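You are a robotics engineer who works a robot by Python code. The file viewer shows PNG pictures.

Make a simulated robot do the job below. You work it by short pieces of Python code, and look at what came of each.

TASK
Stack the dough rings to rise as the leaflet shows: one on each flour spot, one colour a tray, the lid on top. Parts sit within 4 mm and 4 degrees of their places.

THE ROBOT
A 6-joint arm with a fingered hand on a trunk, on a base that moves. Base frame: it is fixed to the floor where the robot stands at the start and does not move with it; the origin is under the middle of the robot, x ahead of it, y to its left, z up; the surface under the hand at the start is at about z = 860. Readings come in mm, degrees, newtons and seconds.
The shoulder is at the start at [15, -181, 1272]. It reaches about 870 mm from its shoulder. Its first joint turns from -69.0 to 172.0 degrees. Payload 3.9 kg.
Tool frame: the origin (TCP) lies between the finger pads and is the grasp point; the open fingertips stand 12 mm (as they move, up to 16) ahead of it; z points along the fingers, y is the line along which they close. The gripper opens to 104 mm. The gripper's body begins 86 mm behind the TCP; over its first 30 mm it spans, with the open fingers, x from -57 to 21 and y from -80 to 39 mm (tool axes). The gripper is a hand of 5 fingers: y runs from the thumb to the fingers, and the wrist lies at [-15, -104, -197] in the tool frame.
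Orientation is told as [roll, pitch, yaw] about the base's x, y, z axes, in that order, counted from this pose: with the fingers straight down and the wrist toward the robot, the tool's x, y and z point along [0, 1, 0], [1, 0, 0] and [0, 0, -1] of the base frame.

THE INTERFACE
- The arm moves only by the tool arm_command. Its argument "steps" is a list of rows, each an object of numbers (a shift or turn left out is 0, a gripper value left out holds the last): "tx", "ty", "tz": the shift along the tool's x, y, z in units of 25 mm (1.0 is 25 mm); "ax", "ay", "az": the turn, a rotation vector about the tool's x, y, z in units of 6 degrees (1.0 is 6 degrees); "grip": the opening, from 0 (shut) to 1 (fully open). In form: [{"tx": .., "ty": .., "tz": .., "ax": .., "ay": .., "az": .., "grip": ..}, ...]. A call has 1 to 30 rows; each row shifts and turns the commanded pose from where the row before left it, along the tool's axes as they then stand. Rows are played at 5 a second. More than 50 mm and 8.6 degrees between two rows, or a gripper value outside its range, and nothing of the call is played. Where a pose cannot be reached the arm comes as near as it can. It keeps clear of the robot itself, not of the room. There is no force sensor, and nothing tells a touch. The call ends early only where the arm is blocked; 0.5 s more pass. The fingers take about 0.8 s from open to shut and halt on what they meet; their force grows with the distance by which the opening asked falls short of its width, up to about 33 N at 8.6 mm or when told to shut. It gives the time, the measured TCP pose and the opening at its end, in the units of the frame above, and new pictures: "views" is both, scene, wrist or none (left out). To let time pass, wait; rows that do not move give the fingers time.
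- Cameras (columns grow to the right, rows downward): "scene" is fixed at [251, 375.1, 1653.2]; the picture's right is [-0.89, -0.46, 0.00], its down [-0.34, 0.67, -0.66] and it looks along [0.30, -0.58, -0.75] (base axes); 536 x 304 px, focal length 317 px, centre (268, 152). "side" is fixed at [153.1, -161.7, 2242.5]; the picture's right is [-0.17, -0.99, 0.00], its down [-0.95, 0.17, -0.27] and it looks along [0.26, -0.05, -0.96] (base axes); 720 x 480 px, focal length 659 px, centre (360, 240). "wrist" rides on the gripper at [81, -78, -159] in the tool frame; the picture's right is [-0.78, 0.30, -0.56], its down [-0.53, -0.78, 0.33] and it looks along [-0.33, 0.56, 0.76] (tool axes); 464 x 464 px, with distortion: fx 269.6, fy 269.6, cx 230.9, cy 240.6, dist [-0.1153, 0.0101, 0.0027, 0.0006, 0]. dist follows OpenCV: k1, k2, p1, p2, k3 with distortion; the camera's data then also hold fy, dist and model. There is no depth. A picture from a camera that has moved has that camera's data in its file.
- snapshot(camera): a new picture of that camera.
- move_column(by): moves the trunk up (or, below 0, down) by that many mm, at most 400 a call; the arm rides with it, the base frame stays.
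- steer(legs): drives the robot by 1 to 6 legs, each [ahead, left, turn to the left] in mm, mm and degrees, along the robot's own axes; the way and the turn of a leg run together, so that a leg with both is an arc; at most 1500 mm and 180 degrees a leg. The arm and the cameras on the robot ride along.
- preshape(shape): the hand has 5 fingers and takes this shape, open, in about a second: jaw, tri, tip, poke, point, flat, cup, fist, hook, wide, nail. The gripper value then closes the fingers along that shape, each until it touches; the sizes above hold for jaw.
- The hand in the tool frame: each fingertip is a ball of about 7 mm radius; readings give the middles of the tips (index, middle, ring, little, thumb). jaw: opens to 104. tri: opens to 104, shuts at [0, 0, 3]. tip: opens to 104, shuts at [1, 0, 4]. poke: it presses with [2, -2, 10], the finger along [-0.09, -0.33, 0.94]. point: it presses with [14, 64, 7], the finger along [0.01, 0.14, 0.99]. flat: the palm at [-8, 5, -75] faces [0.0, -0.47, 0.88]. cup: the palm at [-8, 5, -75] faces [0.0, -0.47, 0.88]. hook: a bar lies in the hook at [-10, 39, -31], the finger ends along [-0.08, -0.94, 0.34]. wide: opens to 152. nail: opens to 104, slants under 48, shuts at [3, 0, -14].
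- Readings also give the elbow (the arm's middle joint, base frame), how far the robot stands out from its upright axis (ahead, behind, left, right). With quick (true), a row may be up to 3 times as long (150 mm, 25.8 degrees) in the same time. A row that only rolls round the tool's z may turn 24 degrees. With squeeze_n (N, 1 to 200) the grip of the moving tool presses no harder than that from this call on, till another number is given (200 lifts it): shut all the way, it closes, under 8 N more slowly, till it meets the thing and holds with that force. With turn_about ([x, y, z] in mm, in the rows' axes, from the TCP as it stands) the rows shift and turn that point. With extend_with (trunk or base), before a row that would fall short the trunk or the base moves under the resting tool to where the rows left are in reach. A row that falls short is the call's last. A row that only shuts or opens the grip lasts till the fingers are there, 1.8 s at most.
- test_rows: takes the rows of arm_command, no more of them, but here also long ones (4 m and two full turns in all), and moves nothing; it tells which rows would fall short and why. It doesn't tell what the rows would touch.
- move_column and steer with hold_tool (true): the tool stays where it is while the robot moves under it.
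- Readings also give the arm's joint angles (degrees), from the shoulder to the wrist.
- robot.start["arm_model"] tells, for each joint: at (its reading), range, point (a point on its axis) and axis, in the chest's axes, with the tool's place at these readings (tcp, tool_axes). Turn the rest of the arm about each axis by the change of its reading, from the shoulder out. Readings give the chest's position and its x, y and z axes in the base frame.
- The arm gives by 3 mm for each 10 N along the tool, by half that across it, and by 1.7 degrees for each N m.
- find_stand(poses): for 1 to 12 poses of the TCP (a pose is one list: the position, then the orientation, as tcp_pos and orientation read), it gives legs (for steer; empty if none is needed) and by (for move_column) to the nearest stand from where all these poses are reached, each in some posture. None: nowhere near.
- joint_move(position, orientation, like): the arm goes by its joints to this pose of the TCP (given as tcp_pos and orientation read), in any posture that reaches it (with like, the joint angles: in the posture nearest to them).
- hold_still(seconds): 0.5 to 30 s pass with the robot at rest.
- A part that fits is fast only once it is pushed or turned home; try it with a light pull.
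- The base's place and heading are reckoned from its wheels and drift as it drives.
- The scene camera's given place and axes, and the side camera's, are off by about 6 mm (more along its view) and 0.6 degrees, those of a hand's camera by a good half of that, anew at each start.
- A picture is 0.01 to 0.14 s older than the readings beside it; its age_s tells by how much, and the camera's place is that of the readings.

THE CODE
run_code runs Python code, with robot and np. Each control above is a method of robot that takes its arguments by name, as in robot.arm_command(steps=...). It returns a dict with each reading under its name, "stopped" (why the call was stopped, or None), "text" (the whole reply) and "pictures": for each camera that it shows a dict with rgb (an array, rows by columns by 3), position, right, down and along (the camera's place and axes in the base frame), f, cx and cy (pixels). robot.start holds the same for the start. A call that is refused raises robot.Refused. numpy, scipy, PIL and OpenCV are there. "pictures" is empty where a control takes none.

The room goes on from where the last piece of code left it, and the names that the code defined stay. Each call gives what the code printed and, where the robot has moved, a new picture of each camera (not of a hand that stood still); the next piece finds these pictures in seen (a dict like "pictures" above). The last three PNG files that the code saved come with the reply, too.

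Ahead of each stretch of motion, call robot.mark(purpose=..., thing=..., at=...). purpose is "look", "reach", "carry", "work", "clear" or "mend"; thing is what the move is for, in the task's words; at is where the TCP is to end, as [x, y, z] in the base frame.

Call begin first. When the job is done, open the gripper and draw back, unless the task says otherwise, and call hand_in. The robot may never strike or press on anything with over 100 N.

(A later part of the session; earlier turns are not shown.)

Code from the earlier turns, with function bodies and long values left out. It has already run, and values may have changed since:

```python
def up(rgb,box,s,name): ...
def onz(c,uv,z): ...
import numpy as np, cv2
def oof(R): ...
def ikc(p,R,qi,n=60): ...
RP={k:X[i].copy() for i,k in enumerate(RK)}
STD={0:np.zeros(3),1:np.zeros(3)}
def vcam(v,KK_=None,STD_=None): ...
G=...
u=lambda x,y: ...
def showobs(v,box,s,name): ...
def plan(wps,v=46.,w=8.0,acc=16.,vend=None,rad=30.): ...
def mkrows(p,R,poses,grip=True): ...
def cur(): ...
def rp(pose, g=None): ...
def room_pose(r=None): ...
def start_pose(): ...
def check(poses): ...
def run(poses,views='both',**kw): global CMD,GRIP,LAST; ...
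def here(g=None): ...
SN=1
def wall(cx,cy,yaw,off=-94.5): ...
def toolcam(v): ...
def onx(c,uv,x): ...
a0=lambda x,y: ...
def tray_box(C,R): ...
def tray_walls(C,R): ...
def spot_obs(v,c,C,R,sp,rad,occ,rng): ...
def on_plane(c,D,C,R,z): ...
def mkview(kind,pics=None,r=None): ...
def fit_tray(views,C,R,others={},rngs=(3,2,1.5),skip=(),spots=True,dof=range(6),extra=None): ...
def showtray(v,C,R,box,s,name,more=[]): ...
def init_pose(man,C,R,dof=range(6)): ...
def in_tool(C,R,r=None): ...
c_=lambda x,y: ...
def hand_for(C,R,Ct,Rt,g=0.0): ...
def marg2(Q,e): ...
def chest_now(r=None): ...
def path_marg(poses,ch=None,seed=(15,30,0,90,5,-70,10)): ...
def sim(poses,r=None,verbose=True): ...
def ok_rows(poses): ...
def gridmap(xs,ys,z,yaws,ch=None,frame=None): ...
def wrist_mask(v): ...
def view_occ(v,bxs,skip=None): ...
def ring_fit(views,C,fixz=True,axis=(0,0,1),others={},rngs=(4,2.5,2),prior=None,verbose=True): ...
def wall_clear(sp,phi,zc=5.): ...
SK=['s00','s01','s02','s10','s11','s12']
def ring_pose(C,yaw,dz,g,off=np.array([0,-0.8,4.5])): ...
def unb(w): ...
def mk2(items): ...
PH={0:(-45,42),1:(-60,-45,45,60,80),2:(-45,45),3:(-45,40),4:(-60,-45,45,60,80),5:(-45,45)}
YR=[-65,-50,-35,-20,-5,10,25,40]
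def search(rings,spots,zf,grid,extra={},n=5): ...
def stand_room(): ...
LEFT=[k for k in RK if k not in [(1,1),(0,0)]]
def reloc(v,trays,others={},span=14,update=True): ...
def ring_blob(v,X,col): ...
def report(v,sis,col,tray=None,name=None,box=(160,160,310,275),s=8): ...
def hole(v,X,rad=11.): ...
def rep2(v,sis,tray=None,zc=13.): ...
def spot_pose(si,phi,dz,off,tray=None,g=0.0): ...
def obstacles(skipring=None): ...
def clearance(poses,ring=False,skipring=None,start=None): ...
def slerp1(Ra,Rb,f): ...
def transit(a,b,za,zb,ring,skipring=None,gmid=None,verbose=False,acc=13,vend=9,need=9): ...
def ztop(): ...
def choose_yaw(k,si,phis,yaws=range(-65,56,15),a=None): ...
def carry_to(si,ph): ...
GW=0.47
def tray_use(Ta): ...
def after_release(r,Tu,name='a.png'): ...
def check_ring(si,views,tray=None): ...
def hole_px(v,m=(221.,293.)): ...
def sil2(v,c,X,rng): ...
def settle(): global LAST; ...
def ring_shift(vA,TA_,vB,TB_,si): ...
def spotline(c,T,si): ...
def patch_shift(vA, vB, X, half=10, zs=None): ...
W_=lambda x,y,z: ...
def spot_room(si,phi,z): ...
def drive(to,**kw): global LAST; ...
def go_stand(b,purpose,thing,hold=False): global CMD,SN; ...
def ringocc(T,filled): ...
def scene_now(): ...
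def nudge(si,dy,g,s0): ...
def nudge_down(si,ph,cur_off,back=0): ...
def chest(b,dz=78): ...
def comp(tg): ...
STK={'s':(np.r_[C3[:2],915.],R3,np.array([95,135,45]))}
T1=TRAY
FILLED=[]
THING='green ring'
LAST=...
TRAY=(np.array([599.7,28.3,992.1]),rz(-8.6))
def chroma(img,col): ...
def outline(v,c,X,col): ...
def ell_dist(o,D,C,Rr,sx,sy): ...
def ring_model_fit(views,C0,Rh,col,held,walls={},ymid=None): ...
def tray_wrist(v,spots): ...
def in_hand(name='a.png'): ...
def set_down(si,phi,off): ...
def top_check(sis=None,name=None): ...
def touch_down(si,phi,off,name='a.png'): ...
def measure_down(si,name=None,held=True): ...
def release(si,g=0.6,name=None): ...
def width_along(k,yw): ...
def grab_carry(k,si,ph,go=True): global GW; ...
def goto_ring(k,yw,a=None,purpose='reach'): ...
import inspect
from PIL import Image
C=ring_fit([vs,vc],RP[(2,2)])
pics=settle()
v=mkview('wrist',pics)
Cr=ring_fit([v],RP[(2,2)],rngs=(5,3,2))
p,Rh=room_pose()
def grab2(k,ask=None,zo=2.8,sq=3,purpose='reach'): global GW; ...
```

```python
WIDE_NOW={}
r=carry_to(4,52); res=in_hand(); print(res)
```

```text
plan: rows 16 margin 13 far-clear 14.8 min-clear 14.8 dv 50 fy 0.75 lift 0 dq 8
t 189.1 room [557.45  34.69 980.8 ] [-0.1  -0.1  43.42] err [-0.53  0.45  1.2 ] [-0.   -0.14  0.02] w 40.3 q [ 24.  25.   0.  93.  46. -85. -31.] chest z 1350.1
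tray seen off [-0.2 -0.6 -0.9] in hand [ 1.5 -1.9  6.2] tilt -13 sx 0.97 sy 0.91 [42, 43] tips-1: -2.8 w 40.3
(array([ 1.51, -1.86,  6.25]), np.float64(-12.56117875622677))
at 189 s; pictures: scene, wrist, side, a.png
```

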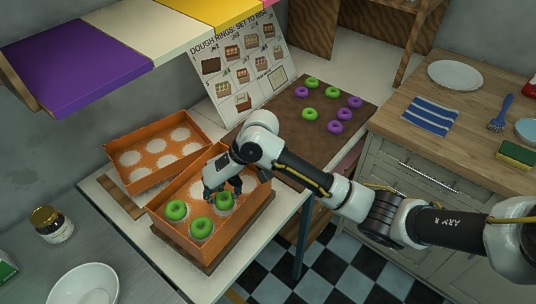

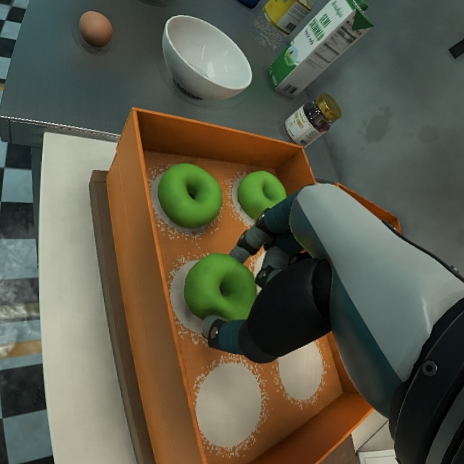

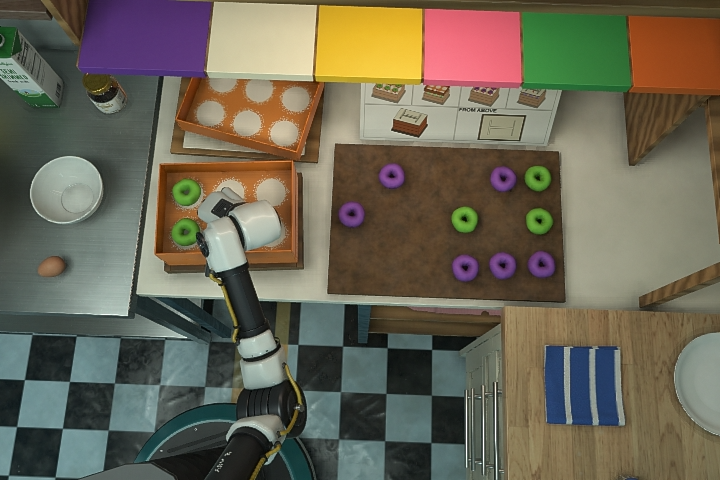

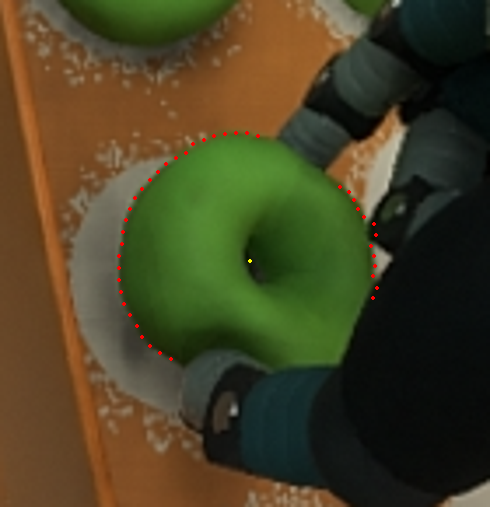

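```python
off=np.array([1.2,-1.9,5.8]); d=touch_down(4,52,off); print(d)
```

```text
t 190.0 room [560.45  34.1  964.9 ] [ 0.    0.   43.42] err [-0.18 -0.21  0.42] [-0.02 -0.06 -0.  ] w 40.3 q [ 24.  24.   0.  91.  45. -83. -33.] chest z 1350.1
s11 off [ 0.3 -0.7 -0.6] in tool [ 0.7 -1.5  6.3] tilt -13 sx 1.00 sy 0.91 [40, 42] dT [-0.8  0.2 -0.5] w 40.3
[ 0.3  -0.7  -0.57]
at 190 s; pictures: scene, wrist, side, a.png
```

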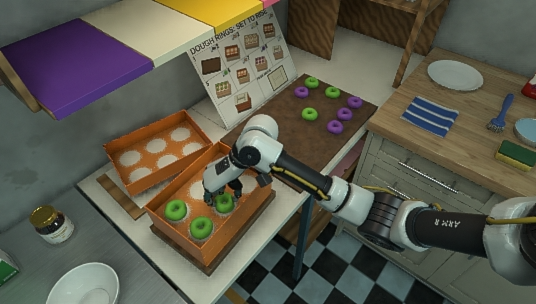

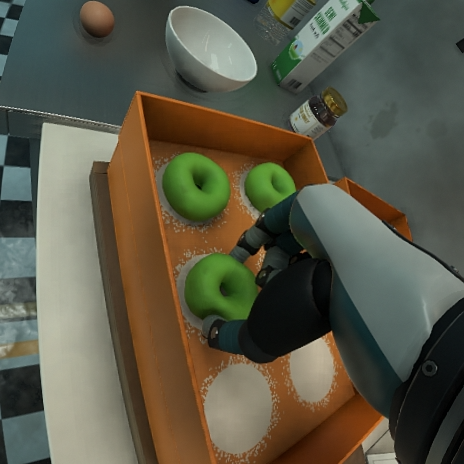

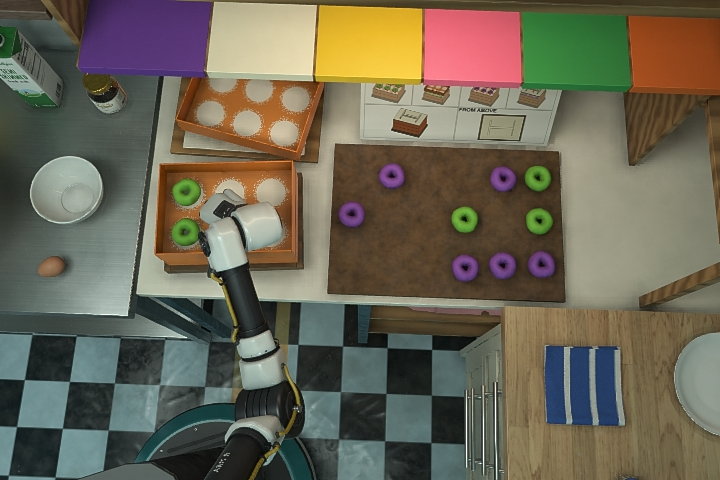

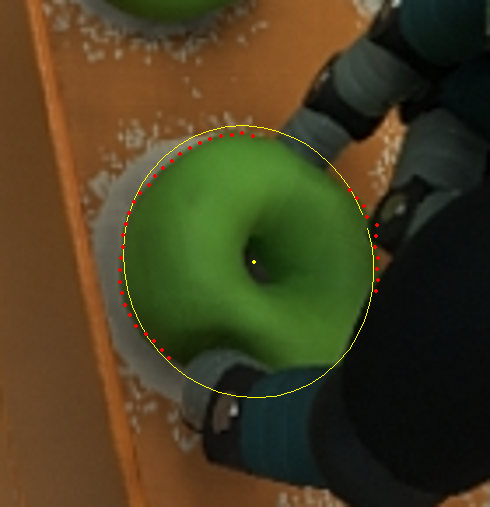

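```python
d=release(4,0.6,'a.png'); print(d, FILLED)
grid=[(bx,by,h,78) for bx in (0,20,40,60) for by in (-30,0,30,60) for h in (0,6,11,16,22)]
import time; t=time.time()
try:
    res=search([(0,5),(1,3),(1,5)],['s01','s02','s12'],TRAY[0][2]-45.1,grid); print(time.time()-t)
except Exception as e:
    import traceback; traceback.print_exc()
print(SK, PH, YR)
```

```text
t 191.0 room [559.65  35.1  965.  ] [-0.1  -0.1  43.42] err [-0.98  0.79  0.52] [-0.03 -0.2  -0.  ] w 65.0 q [ 24.  24.   0.  90.  45. -83. -33.] chest z 1350.1
s11 off [ 0.9 -0.7 -0.4] in tool [ 0.5 -1.5  5.6] tilt -0 sx 1.03 sy 0.97 [52, 62] dT [ 0.3 -0.7 -0.7] w 65.0
[ 0.86 -0.68 -0.44] [3, 0, 4]
Traceback (most recent call last):
  File "code110", line 5, in <module>
    res=search([(0,5),(1,3),(1,5)],['s01','s02','s12'],TRAY[0][2]-45.1,grid); print(time.time()-t)
  File "code56", line 27, in search
    for si in spots: it[SK[si]]=[spot_room(si,ph,z) for z in (zf,zf+64) for ph in PH[si]]
                                                                                  ~~^^^^
KeyError: 's01'
['s00', 's01', 's02', 's10', 's11', 's12'] {0: (-45, 42), 1: (-60, -45, 45, 60, 80), 2: (-45, 45), 3: (-45, 40), 4: (-60, -45, 45, 60, 80), 5: (-45, 45)} [-65, -50, -35, -20, -5, 10, 25, 40]
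at 191 s; pictures: scene, wrist, side, a.png
```

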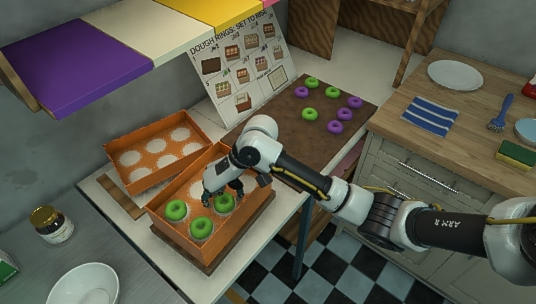

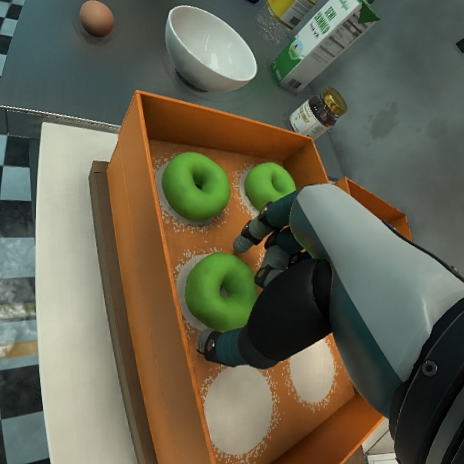

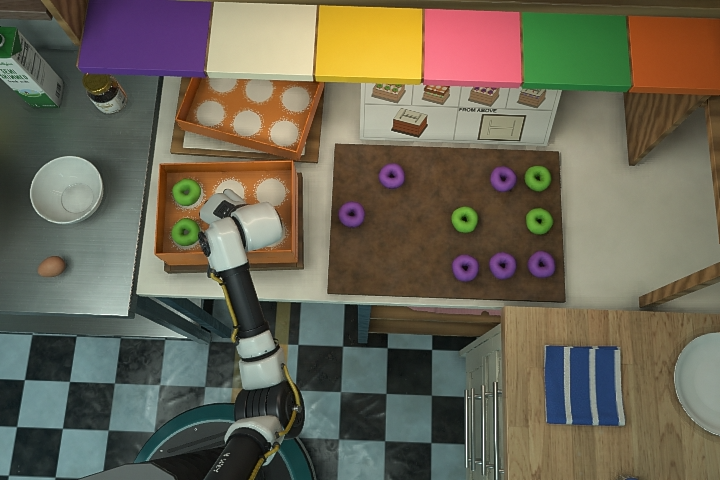

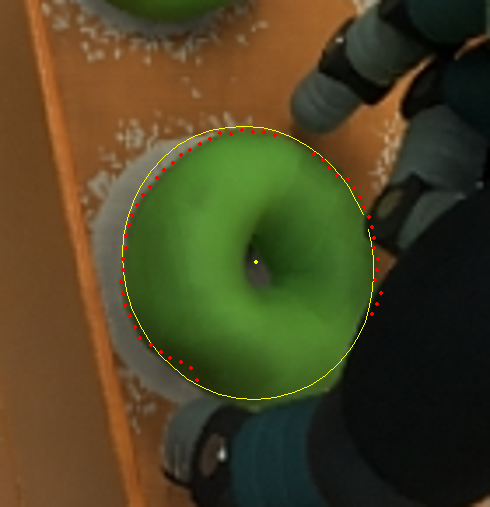

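```python
t=time.time()
PH[1]=(-60,-52,52,60,80); PH[4]=(-60,-52,52,60,80)
grid=[(bx,by,h,78) for bx in (0,20,40,60) for by in (-30,0,30,60) for h in (0,6,11,16,22)]
res=search([(0,5),(1,3),(1,5)],[1,2,5],TRAY[0][2]-45.1+13+5,grid,n=8); print(time.time()-t)
import dis
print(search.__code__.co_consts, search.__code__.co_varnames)
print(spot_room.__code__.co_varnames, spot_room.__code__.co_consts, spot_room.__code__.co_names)
print(spot_room(1,60,965))
```

```text
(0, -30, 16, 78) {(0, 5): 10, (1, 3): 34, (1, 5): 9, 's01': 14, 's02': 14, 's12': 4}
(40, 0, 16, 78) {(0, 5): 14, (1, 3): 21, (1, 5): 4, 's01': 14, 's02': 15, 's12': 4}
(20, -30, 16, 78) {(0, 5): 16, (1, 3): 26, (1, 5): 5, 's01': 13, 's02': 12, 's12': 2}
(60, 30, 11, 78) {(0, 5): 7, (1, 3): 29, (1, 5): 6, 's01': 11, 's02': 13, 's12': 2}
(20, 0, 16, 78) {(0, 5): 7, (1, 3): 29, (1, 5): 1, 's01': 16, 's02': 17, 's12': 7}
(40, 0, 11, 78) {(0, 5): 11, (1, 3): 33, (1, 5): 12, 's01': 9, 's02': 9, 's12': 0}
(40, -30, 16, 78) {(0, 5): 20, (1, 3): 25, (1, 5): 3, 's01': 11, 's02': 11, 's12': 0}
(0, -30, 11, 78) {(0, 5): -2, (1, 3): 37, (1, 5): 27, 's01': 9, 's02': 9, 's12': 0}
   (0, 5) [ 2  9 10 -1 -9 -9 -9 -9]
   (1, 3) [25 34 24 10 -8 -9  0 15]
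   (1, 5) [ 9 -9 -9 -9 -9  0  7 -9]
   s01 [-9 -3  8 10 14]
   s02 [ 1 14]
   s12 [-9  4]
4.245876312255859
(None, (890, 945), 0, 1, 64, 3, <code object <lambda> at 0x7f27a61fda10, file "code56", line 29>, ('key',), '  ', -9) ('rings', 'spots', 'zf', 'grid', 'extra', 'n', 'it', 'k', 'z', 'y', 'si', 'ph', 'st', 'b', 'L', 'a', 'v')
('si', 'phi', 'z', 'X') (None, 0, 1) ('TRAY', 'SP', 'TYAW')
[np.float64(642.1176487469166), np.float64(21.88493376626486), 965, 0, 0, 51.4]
at 191 s; pictures: none, as the robot has not moved
```

```python
t=time.time()
YR=[-65,-57,-50,-42,-35,-20,-5,10,25,40]
PH[5]=(-45,38,45,52)
grid=[(bx,by,h,dz) for bx in (-20,0,20,40) for by in (-45,-30,-15,0,15) for h in (13,16,19,22) for dz in (78,50)]
res=search([(0,5),(1,3),(1,5)],[1,2,5],965,grid,n=12); print(time.time()-t)
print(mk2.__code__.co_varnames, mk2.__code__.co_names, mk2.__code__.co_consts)
```

```text
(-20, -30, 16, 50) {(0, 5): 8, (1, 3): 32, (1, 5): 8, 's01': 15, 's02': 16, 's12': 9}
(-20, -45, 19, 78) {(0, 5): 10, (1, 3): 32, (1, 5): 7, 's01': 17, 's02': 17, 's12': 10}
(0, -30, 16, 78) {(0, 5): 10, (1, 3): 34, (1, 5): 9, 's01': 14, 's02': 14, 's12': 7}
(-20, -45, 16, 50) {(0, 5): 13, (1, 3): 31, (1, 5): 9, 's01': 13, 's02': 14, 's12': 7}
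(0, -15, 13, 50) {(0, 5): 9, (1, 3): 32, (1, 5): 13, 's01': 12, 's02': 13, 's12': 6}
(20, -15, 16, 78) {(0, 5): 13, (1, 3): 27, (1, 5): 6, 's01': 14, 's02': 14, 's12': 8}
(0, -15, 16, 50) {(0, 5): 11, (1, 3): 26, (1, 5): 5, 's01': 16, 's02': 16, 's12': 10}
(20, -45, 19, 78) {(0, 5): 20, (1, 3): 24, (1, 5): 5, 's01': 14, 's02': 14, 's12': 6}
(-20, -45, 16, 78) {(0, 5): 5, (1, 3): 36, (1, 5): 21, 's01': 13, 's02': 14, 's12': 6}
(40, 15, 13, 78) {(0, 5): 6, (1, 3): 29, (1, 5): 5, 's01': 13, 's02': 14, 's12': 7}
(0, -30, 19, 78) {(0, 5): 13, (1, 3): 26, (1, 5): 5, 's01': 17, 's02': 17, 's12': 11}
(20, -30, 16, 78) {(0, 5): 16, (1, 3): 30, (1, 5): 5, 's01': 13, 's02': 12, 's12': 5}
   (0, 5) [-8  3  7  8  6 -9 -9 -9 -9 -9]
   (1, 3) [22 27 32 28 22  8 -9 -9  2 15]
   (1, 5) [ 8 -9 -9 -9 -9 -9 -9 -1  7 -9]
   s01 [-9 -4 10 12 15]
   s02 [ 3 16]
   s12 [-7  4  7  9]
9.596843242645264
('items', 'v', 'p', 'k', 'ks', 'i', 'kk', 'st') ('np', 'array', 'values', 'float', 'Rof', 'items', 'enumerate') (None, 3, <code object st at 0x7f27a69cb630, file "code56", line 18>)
at 191 s; pictures: none, as the robot has not moved
```

```python
for b in [(-10,-35,17,78),(-5,-30,17,78),(0,-30,17,78),(-10,-40,18,78)]:
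    search([(0,5),(1,3),(1,5)],[1,2,5],965,[b],n=1)
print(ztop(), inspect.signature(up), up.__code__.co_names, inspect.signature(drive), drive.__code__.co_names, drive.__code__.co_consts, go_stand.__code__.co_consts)
print(here()); print(STK, T1, STD)
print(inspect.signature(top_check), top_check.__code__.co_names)
```

```text
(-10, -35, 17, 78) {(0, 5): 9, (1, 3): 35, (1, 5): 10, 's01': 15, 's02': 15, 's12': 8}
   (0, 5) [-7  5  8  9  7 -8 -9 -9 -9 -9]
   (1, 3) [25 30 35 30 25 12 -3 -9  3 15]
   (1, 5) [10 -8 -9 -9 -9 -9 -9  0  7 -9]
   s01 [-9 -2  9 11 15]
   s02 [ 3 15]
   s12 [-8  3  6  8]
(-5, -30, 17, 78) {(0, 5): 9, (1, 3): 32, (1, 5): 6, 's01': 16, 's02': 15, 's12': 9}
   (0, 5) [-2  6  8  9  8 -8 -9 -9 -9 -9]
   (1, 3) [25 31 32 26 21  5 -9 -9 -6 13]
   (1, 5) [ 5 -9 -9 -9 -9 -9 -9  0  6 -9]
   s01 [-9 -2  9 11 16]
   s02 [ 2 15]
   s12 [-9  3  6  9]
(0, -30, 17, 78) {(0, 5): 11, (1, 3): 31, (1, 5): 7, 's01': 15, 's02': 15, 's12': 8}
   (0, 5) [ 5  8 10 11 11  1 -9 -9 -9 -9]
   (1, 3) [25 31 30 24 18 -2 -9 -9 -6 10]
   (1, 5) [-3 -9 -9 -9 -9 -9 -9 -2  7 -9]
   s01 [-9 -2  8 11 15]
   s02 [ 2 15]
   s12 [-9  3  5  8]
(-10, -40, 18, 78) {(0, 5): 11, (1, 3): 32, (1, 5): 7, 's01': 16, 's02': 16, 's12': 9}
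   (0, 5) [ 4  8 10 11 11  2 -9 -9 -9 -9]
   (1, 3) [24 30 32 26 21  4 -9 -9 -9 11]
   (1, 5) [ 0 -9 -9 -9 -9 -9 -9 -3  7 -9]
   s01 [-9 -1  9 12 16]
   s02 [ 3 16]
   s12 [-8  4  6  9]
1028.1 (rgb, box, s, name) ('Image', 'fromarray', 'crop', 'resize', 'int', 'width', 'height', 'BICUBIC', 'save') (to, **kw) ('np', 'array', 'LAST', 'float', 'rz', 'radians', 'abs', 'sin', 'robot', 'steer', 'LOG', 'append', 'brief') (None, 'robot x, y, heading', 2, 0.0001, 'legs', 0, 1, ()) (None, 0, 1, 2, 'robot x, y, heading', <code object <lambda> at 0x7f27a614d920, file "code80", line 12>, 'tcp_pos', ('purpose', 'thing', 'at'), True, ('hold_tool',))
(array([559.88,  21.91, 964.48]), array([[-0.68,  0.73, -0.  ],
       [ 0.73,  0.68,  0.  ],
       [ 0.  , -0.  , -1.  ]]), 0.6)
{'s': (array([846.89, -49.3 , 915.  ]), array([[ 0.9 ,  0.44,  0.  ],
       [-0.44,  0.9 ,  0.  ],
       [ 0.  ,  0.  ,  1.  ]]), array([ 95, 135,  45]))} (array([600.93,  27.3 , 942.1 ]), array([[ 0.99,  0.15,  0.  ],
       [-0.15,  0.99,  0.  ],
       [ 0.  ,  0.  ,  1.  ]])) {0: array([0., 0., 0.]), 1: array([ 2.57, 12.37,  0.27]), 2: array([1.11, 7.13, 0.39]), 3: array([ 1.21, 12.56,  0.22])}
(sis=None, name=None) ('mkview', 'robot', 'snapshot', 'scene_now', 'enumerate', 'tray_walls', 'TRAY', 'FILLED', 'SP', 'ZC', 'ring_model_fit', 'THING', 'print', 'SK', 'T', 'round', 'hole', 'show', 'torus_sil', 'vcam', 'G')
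at 191 s; pictures: none, as the robot has not moved
```

```python
p,R,g=here(); tg=(np.array([p[0],p[1],1030.]),R,0.67)
robot.mark(purpose='clear',thing=THING,at=[float(x) for x in tg[0]])
pl=plan([here(),(p+[0,0,20],R,0.6),tg]); print(len(pl),ok_rows(pl)); run(pl,views=None)
r=go_stand((-10,-35,17),'reach',THING); print(LAST['text'])
pics=settle(); v=mkview('wrist',pics); Image.fromarray(pics['wrist']['rgb']).save('a.png')
```

```text
4 True
t 192.3 room [ 560.65   34.91 1029.5 ] [-0.1  -0.1  43.32] err [ 0.02  0.59 -0.5 ] [-0.03 -0.2  -0.1 ] w 71.2 q [ 27.  26.   0.  97.  47. -91. -27.] chest z 1350.1
{'stopped': None, 'time_s': 195.0, 'tcp_pos': [591.3, -180.2, 1029.6], 'orientation': [0.1, -0.2, 52.8], 'gripper_width': 71.2, 'joint angles': [27.6, 26.0, 0.0, 96.8, 46.6, -91.1, -26.9], 'robot x, y, heading': [-9.4, -34.4, 16.7], 'chest position': [-34.5, -46.8, 1349.7]}
time_s: 195.0
tcp_pos: [591.3, -180.2, 1029.6]
orientation: [0.1, -0.2, 52.8]
gripper_width: 71.2
shape: tip
fingertips: [[0.0, 41.4, 4.5], [-9.2, -3.6, -46.8], [-25.4, -7.4, -56.0], [-35.8, -8.5, -62.0], [-0.4, -41.9, 2.8]]
joint angles: [27.6, 26.0, 0.0, 96.8, 46.6, -91.1, -26.9]
elbow: [250.8, -294.8, 1101.6]
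trunk travel left (down, up): [-453.0, 4.0]
robot x, y, heading: [-9.4, -34.4, 16.7]
stands out: [588.0, 297.0, 284.0, 434.0]
chest position: [-34.5, -46.8, 1349.7]
chest axes: [[0.9585, 0.2852, -0.0008], [-0.2852, 0.9585, 0.0057], [0.0024, -0.0052, 1.0]]
at 195 s; pictures: scene, wrist, side, a.png
```

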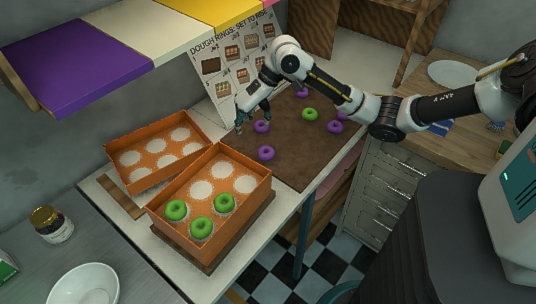

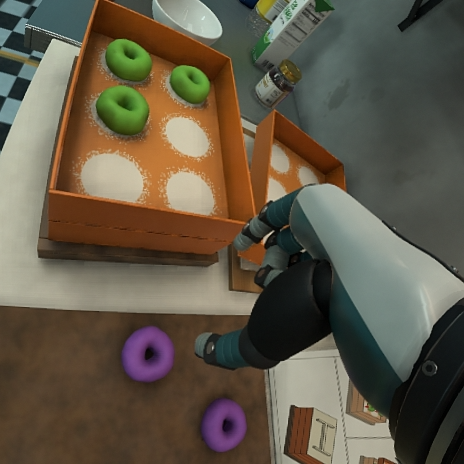

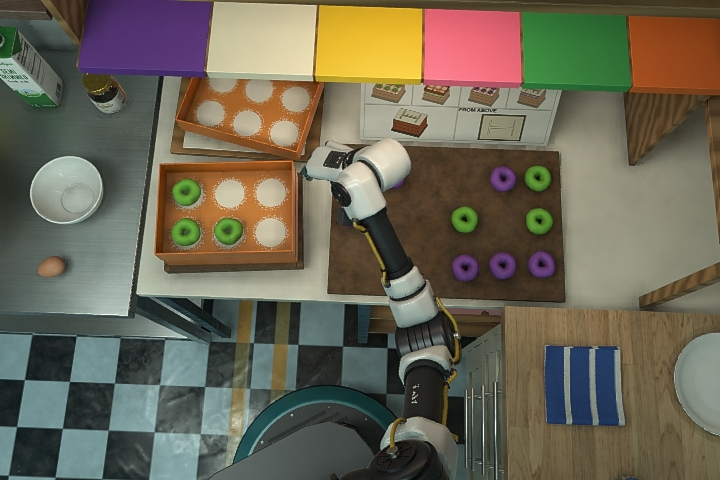

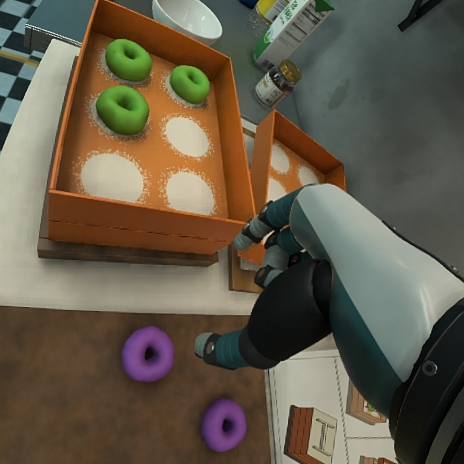

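```python
print(SN,STD)
x=reloc(v,[T1,TRAY],STK,14); print(x, STD[SN])
top_check(name='a.png')
print(cur(), room_pose()[0])
for k in [(0,5),(1,3),(1,5)]:
    print(k,[(yw,round(float(width_along(k,yw)),1)) for yw in range(-75,46,15)])
```

```text
4 {0: array([0., 0., 0.]), 1: array([ 2.57, 12.37,  0.27]), 2: array([1.11, 7.13, 0.39]), 3: array([ 1.21, 12.56,  0.22]), 4: array([ 1.21, 12.56,  0.22])}
drift [-0.06  0.98  0.51  0.82] res 0.22 426
None [-0.06  0.98  0.51]
s10 outline [ 0.9 -1.1 -0.9] [72, 72] hole [1.7 4.3]
s00 outline [-0.3  1.  -0.9] [72, 72] hole [0.5 5.3]
s11 outline [ 1.4 -1.2 -1.1] [72, 72] hole [2.3 2.2]
(array([ 591.  , -179.88, 1029.25]), array([[-0.8,  0.6,  0. ],
       [ 0.6,  0.8,  0. ],
       [-0. ,  0. , -1. ]])) [ 591.65 -178.97 1029.25]
(0, 5) [(-75, 55.3), (-60, 55.4), (-45, 55.8), (-30, 56.0), (-15, 56.1), (0, 56.3), (15, 56.4), (30, 56.2), (45, 55.5)]
(1, 3) [(-75, 55.4), (-60, 55.2), (-45, 56.2), (-30, 56.3), (-15, 55.8), (0, 56.0), (15, 56.4), (30, 56.4), (45, 56.2)]
(1, 5) [(-75, 54.8), (-60, 55.5), (-45, 55.5), (-30, 55.8), (-15, 56.3), (0, 56.4), (15, 56.5), (30, 55.8), (45, 56.1)]
at 195 s; pictures: a.png
```

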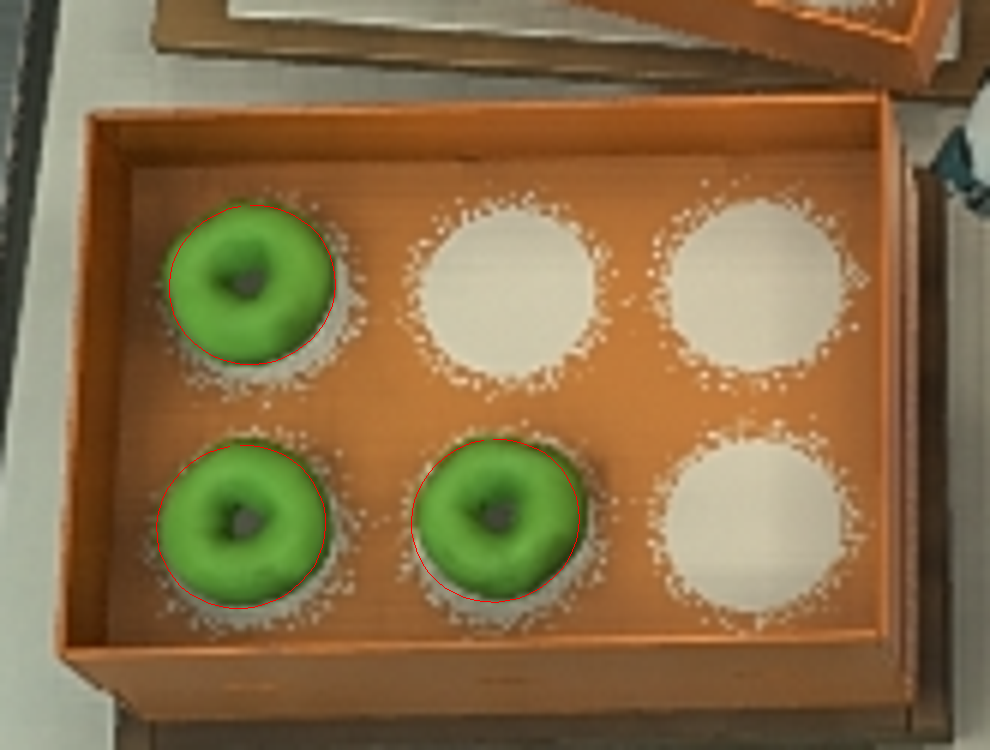

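```python
for k in [(1,0),(0,1)]: print(k,(ring_fit([v],RP[k],verbose=False)-RP[k]).round(1))
print('13->s01'); print(choose_yaw((1,3),1,[55,65],yaws=[-50,-35,25,33,40,48]))
print('15->s02'); print(choose_yaw((1,5),2,[45],yaws=[-68,-62,20,25,30]))
print('05->s12'); print(choose_yaw((0,5),5,[45,50],yaws=[-57,-50,-42,-35]))
```

```text
(1, 0) [-0.4  0.  -0. ]
(0, 1) [-0.6 -0.2 -0. ]
13->s01
yaw 48 phi 65 margins 15 13 clear 46.5 16.3 rows 12 18
yaw 40 phi 65 margins 16 13 clear 46.7 16.3 rows 12 18
yaw 33 phi 65 margins 14 13 clear 46.8 16.3 rows 12 18
(48, 65)
15->s02
yaw -68 phi 45 margins 13 14 clear 45.1 15.0 rows 21 20
yaw 25 phi 45 margins 10 8 clear 34.8 14.8 rows 16 20
yaw 30 phi 45 margins 5 7 clear 46.4 14.6 rows 16 19
(-68, 45)
05->s12
yaw -42 phi 50 margins 11 7 clear 41.6 14.8 rows 17 20
yaw -35 phi 50 margins 11 7 clear 43.6 14.8 rows 17 20
yaw -35 phi 45 margins 11 6 clear 43.6 14.8 rows 17 20
(-42, 50)
at 195 s; pictures: none, as the robot has not moved
```

```python
k=(1,3); r=goto_ring(k,45); o=grab2(k,44.5)
```

```text
plan: rows 12 margin 13 far-clear 46.5 min-clear 41.7 dv -25 fy 0.50 lift 0 dq 12
t 198.0 room [ 519.31 -456.75  893.7 ] [-0.3   0.   45.01] err [0.59 0.98 2.65] [-0.21 -0.21  0.01] w 71.2 q [ -4.  62.   0.  76.  92. -53. -52.] chest z 1347.8
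ring vs map [-1.4 -0.8] in tool [-1.1 -2.7  6.6] n 34 w 71.2 ring width 56.2 ask 44.5
t 199.0 room [ 519.91 -456.94  889.  ] [-0.3   0.1  45.01] err [0.28 1.7  1.73] [-0.28 -0.14  0.01] w 45.2 q [ -3.  61.   0.  75.  91. -54. -53.] chest z 1347.8
t 200.3 room [ 521.51 -456.53  913.1 ] [-0.3   0.1  45.01] err [1.88 2.1  1.83] [-0.28 -0.14  0.01] w 42.6 q [ -6.  65.   0.  79.  94. -52. -50.] chest z 1347.8
lifted: in hand [ 0.6 -2.   4.3] tilt 0 sx 1.05 [40] w 42.6 [0.5, 28.1, 3.3] [-0.7, -29.0, 3.1]
at 200 s; pictures: scene, wrist, side
```

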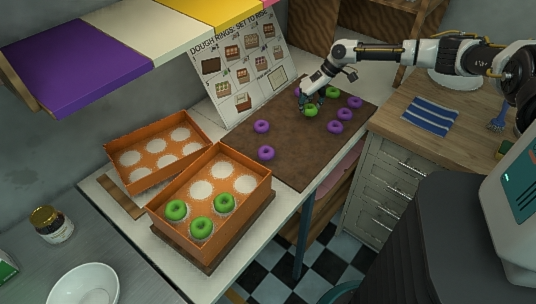

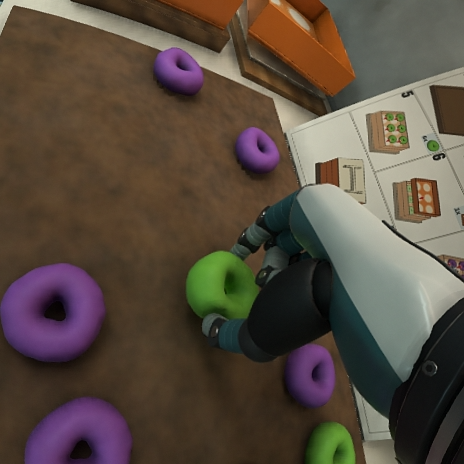

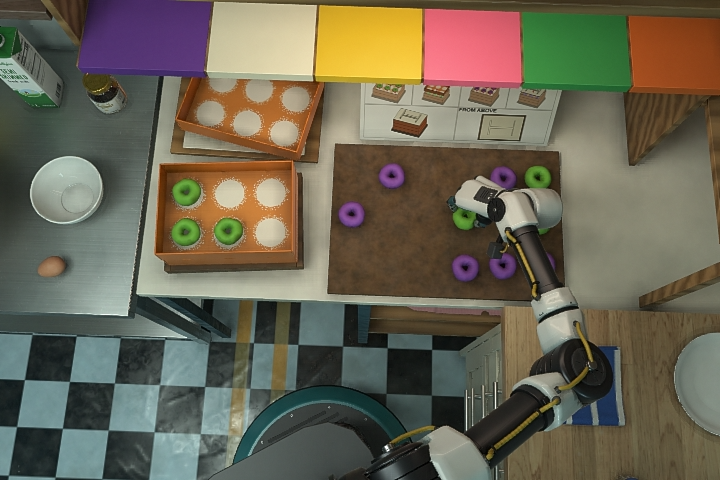

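```python
r=carry_to(1,65); res=in_hand(); print(res)
```

```text
plan: rows 18 margin 13 far-clear 16.3 min-clear 16.3 dv -25 fy 0.50 lift 0 dq 9
t 204.6 room [644.25  23.48 979.3 ] [-0.3   0.2  56.11] err [ 1.7   1.84 -0.3 ] [-0.33 -0.14 -0.29] w 42.6 q [ 44.  -3.   0.  64.  19. -78. -36.] chest z 1349.3
tray seen off [-0.2 -0.5 -2.5] in hand [ 2.  -0.1  6.3] tilt -11 sx 0.92 sy 0.90 [41, 51] tips-1: -1.4 w 42.6
(array([ 2.01, -0.13,  6.26]), np.float64(-10.72647561038297))
at 205 s; pictures: scene, wrist, side, a.png
```

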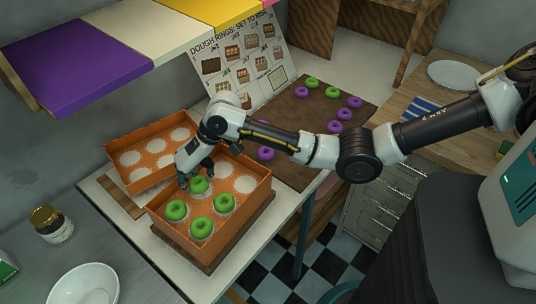

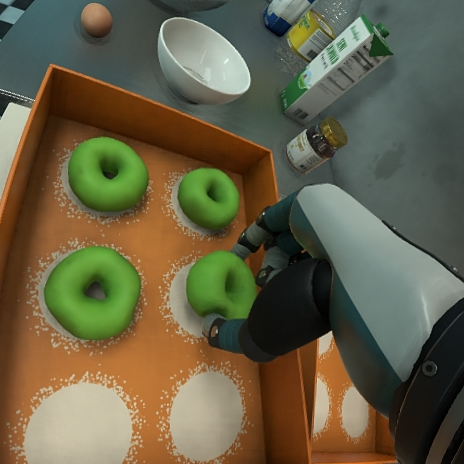

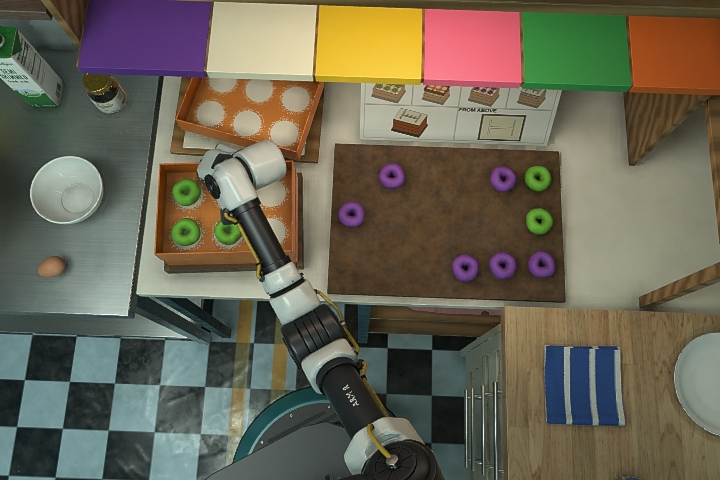

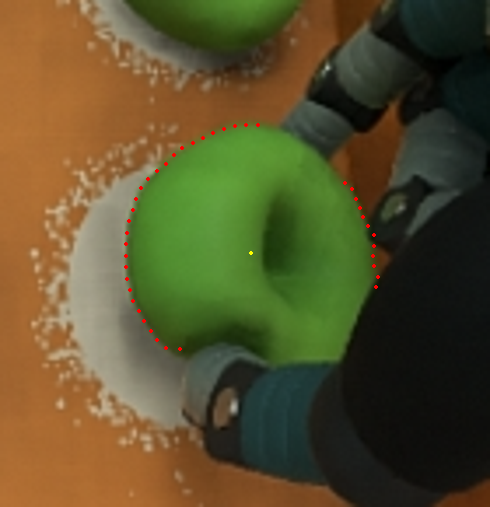

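```python
off=np.array([1.0,-1.0,4.8]); d=touch_down(1,65,off); print(d)
```

```text
t 205.7 room [642.58  19.47 962.3 ] [ 0.2   0.1  56.51] err [-0.47  0.31 -0.02] [-0.15  0.05 -0.06] w 42.6 q [ 44.  -3.   0.  62.  20. -76. -38.] chest z 1349.3
s01 off [-0.5  0.2 -2.2] in tool [ 1.2 -0.   5.4] tilt -13 sx 0.96 sy 0.92 [41, 43] dT [-1.  -0.2 -0.8] w 42.6
[-0.49  0.18 -2.16]
at 206 s; pictures: scene, wrist, side, a.png
```

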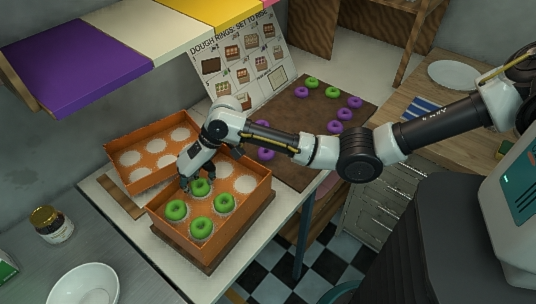

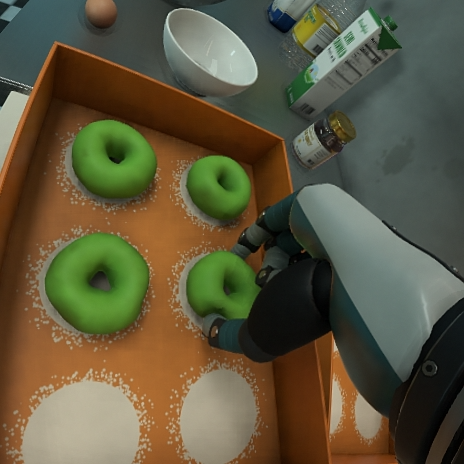

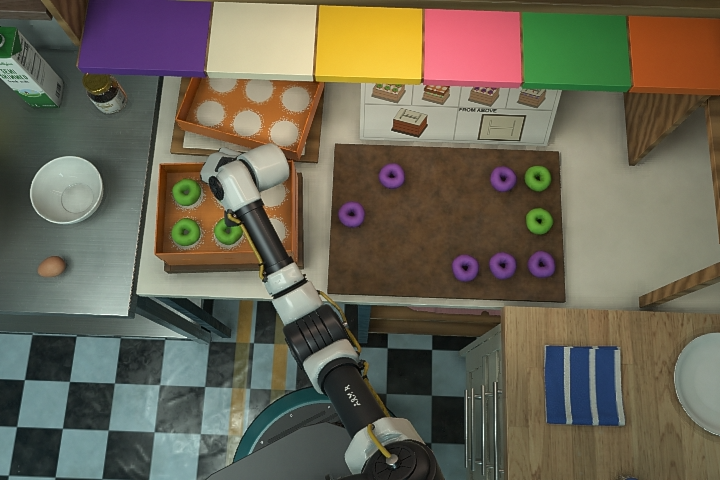

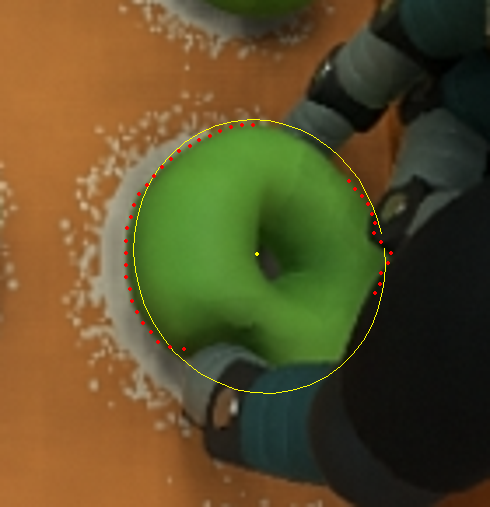

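```python
d=release(1,0.6,'a.png'); print(d)
print('15->s02'); print(choose_yaw((1,5),2,[45],yaws=[-68,-62,20,25,28]))
```

```text
t 206.8 room [642.69  19.17 962.3 ] [ 0.2   0.1  56.51] err [-0.37  0.01 -0.02] [-0.15  0.05 -0.06] w 63.3 q [ 44.  -3.   0.  62.  20. -76. -38.] chest z 1349.2
s01 off [-0.   0.1 -1.9] in tool [0.9 0.3 5.1] tilt -0 sx 1.04 sy 0.97 [51, 60] dT [-0.9 -0.2 -0.8] w 63.3
[-0.05  0.08 -1.87]
15->s02
yaw -68 phi 45 margins 14 13 clear 21.9 15.0 rows 22 20
yaw 25 phi 45 margins 8 9 clear 22.1 14.8 rows 21 20
yaw -62 phi 45 margins 9 7 clear 21.3 14.8 rows 22 20
(-68, 45)
at 207 s; pictures: scene, wrist, side, a.png
```

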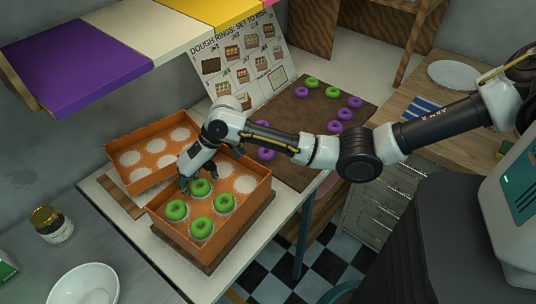

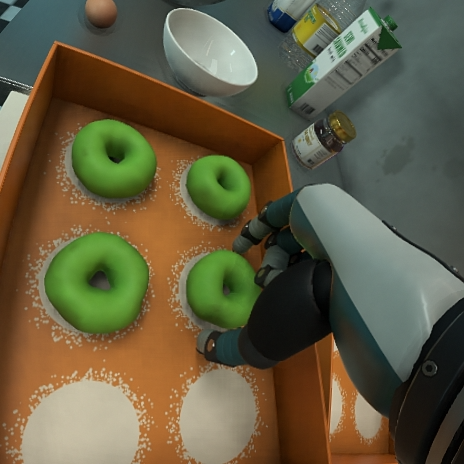

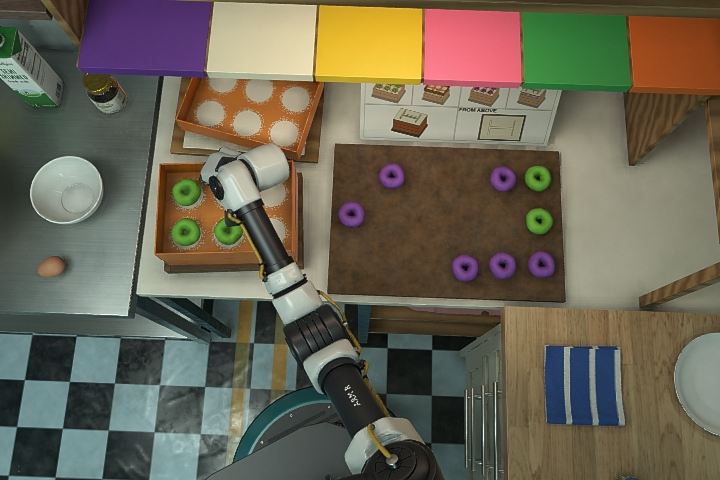

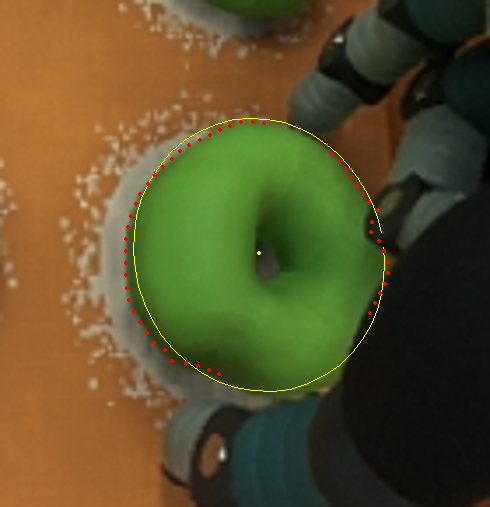

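```python
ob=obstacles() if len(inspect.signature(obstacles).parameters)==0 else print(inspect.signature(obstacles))
if ob is not None:
    for o in (ob.items() if isinstance(ob,dict) else ob): print(str(o).replace('\n',' ')[:230])
cs=vcam(mkview('side',robot.snapshot(camera='side')['pictures'])); cc=vcam(mkview('scene',robot.snapshot(camera='scene')['pictures']))
print(onz(cs,np.array([[641.,302],[633,164]]),863), onz(cc,np.array([[395.,87],[331,59]]),863))
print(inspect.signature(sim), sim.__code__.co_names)
```

```text
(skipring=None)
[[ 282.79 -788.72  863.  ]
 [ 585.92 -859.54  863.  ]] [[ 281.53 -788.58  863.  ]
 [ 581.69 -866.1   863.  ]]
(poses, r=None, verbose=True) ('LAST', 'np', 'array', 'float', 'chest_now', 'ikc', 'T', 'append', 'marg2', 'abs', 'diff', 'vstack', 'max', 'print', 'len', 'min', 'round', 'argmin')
at 207 s; pictures: none, as the robot has not moved
```

```python
AM=robot.start['arm_model']; print({k:(v if k!='joints' else None) for k,v in AM.items()} if isinstance(AM,dict) else AM)
print(AM['joints'] if isinstance(AM,dict) and 'joints' in AM else '')
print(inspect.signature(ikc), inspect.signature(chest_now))
a=here(); g=unb(ring_pose(RP[(1,5)],25,0,0.67,np.array([0,-.8,4.3]))); b=transit(a,g,ztop()-4,G['rz']+52,False,(1,5),verbose=True); out=sim(b[1]); print(type(out), np.shape(out[0]) if isinstance(out,tuple) else np.shape(out))
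```

```text
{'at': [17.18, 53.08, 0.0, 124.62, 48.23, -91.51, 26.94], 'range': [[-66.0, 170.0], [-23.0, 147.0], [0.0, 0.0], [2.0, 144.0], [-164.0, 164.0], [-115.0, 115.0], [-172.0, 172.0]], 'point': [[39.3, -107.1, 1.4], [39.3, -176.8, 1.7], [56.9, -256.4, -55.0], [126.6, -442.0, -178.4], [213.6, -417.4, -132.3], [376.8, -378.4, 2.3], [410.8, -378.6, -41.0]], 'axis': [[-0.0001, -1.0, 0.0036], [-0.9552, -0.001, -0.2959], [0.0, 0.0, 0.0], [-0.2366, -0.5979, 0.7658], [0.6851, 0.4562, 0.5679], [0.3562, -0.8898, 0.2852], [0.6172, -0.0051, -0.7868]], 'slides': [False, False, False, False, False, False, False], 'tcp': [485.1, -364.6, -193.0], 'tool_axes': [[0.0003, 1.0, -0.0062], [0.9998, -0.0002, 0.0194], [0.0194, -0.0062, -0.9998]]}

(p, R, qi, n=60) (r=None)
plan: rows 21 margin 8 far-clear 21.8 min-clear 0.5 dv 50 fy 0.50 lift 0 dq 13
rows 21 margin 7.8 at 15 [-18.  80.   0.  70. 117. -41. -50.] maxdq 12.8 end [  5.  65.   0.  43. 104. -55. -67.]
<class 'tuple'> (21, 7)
at 207 s; pictures: none, as the robot has not moved
```

```python
from scipy.spatial.transform import Rotation as Rot
def jpoints(q,r=None):
    r=r or LAST; P=np.array(AM['point']+[AM['tcp']],float); A=np.array(AM['axis'],float)
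    for j in range(7):
        if np.linalg.norm(A[j])<.5: continue
        Rm=Rot.from_rotvec(A[j]/np.linalg.norm(A[j])*np.radians(q[j]-AM['at'][j])).as_matrix()
        P[j+1:]=(P[j+1:]-P[j])@Rm.T+P[j]; A[j+1:]=A[j+1:]@Rm.T
    return np.array(r['chest position'])+P@np.array(r['chest axes'])
print(jpoints(LAST['joint angles']).round(), LAST['elbow'], LAST['tcp_pos'])
for q in out[0][10::2]:
    J=jpoints(q); print('elbow',J[3].round(),'fore',J[4].round(),'wrist',J[5].round(),J[6].round(),'post d',np.hypot(*(J[3:7,:2]-[282,-789]).T).min().round())
```

```text
[[  35. -132. 1350.]
 [  55. -199. 1351.]
 [ 119. -175. 1279.]
 [ 290. -113. 1132.]
 [ 386.  -81. 1129.]
 [ 598.  -72. 1162.]
 [ 617.  -45. 1118.]
 [ 644.   22.  965.]] [286.9, -116.1, 1133.2] [643.8430181433113, 19.82216405210715, 963.2431546737034]
elbow [ 205. -430. 1164.] fore [ 306. -425. 1171.] wrist [ 518. -424. 1207.] [ 544. -403. 1163.] post d 365.0
elbow [ 169. -486. 1228.] fore [ 269. -491. 1213.] wrist [ 483. -502. 1189.] [ 510. -483. 1145.] post d 298.0
elbow [ 159. -508. 1287.] fore [ 252. -532. 1254.] wrist [ 443. -577. 1166.] [ 472. -561. 1122.] post d 258.0
elbow [ 157. -506. 1276.] fore [ 239. -556. 1242.] wrist [ 406. -649. 1143.] [ 436. -634. 1099.] post d 187.0
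elbow [ 167. -488. 1230.] fore [ 240. -550. 1196.] wrist [ 394. -671. 1108.] [ 424. -657. 1064.] post d 163.0
elbow [ 179. -474. 1212.] fore [ 248. -540. 1176.] wrist [ 394. -671. 1088.] [ 424. -657. 1044.] post d 163.0
at 207 s; pictures: none, as the robot has not moved
```

```python
k=(1,5); r=goto_ring(k,25); o=grab2(k,44.5,zo=3.4)
```

```text
plan: rows 21 margin 8 far-clear 21.8 min-clear 0.5 dv 50 fy 0.50 lift 0 dq 13
t 212.2 room [ 489.79 -611.81  891.9 ] [-0.2  -0.1  25.31] err [2.33 2.27 0.85] [-0.14 -0.17  0.31] w 70.3 q [ -1.  67.   0.  49. 106. -52. -63.] chest z 1350.6
ring vs map [-0.3 -1.7] in tool [-0.5 -3.1  6.6] n 35 w 70.3 ring width 56.0 ask 44.5
t 213.6 room [ 487.61 -613.93  889.4 ] [-0.2  -0.1  25.31] err [2.09 1.06 1.52] [-0.14 -0.17  0.31] w 45.7 q [ -1.  66.   0.  49. 106. -52. -64.] chest z 1350.6
t 215.1 room [ 487.6  -613.13  914.2 ] [-0.2  -0.1  25.31] err [2.09 1.86 2.32] [-0.14 -0.17  0.31] w 40.5 q [ -9.  72.   0.  55. 113. -48. -61.] chest z 1350.6
lifted: in hand [ 1.2 -3.5  6. ] tilt -3 sx 0.95 [41] w 40.5 [-0.3, 25.6, 4.1] [0.3, -29.6, 2.4]
at 215 s; pictures: scene, wrist, side
```

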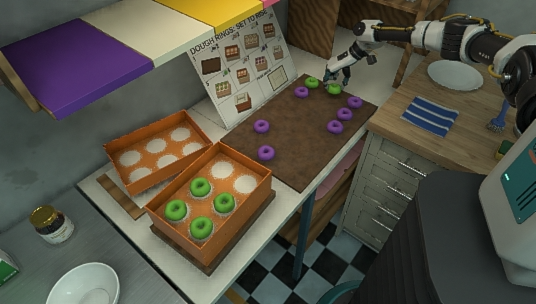

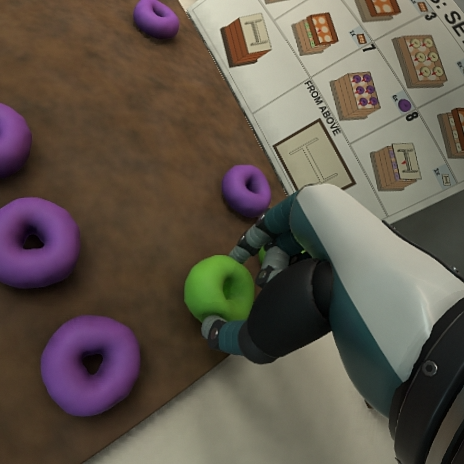

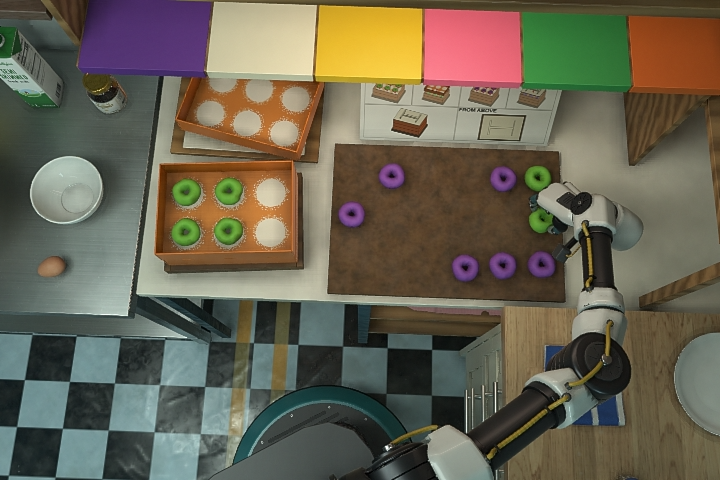

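```python
r=carry_to(2,45); res=in_hand(); print(res)
```

```text
plan: rows 20 margin 9 far-clear 14.6 min-clear 12.2 dv 80 fy 0.75 lift 0 dq 12
t 220.5 room [632.5  -61.32 978.8 ] [-0.4   0.   36.51] err [ 2.32  1.63 -0.8 ] [-0.32 -0.23  0.11] w 40.5 q [ 33.   2.   0.  82.  14. -80. -18.] chest z 1348.9
tray seen off [-0.7 -1.9 -0.5] in hand [ 2.4 -2.4  8.8] tilt 1 sx 0.86 sy 0.94 [43, 54] tips-1: -3.0 w 40.5
(array([ 2.42, -2.37,  8.8 ]), np.float64(1.385490415561017))
at 221 s; pictures: scene, wrist, side, a.png
```

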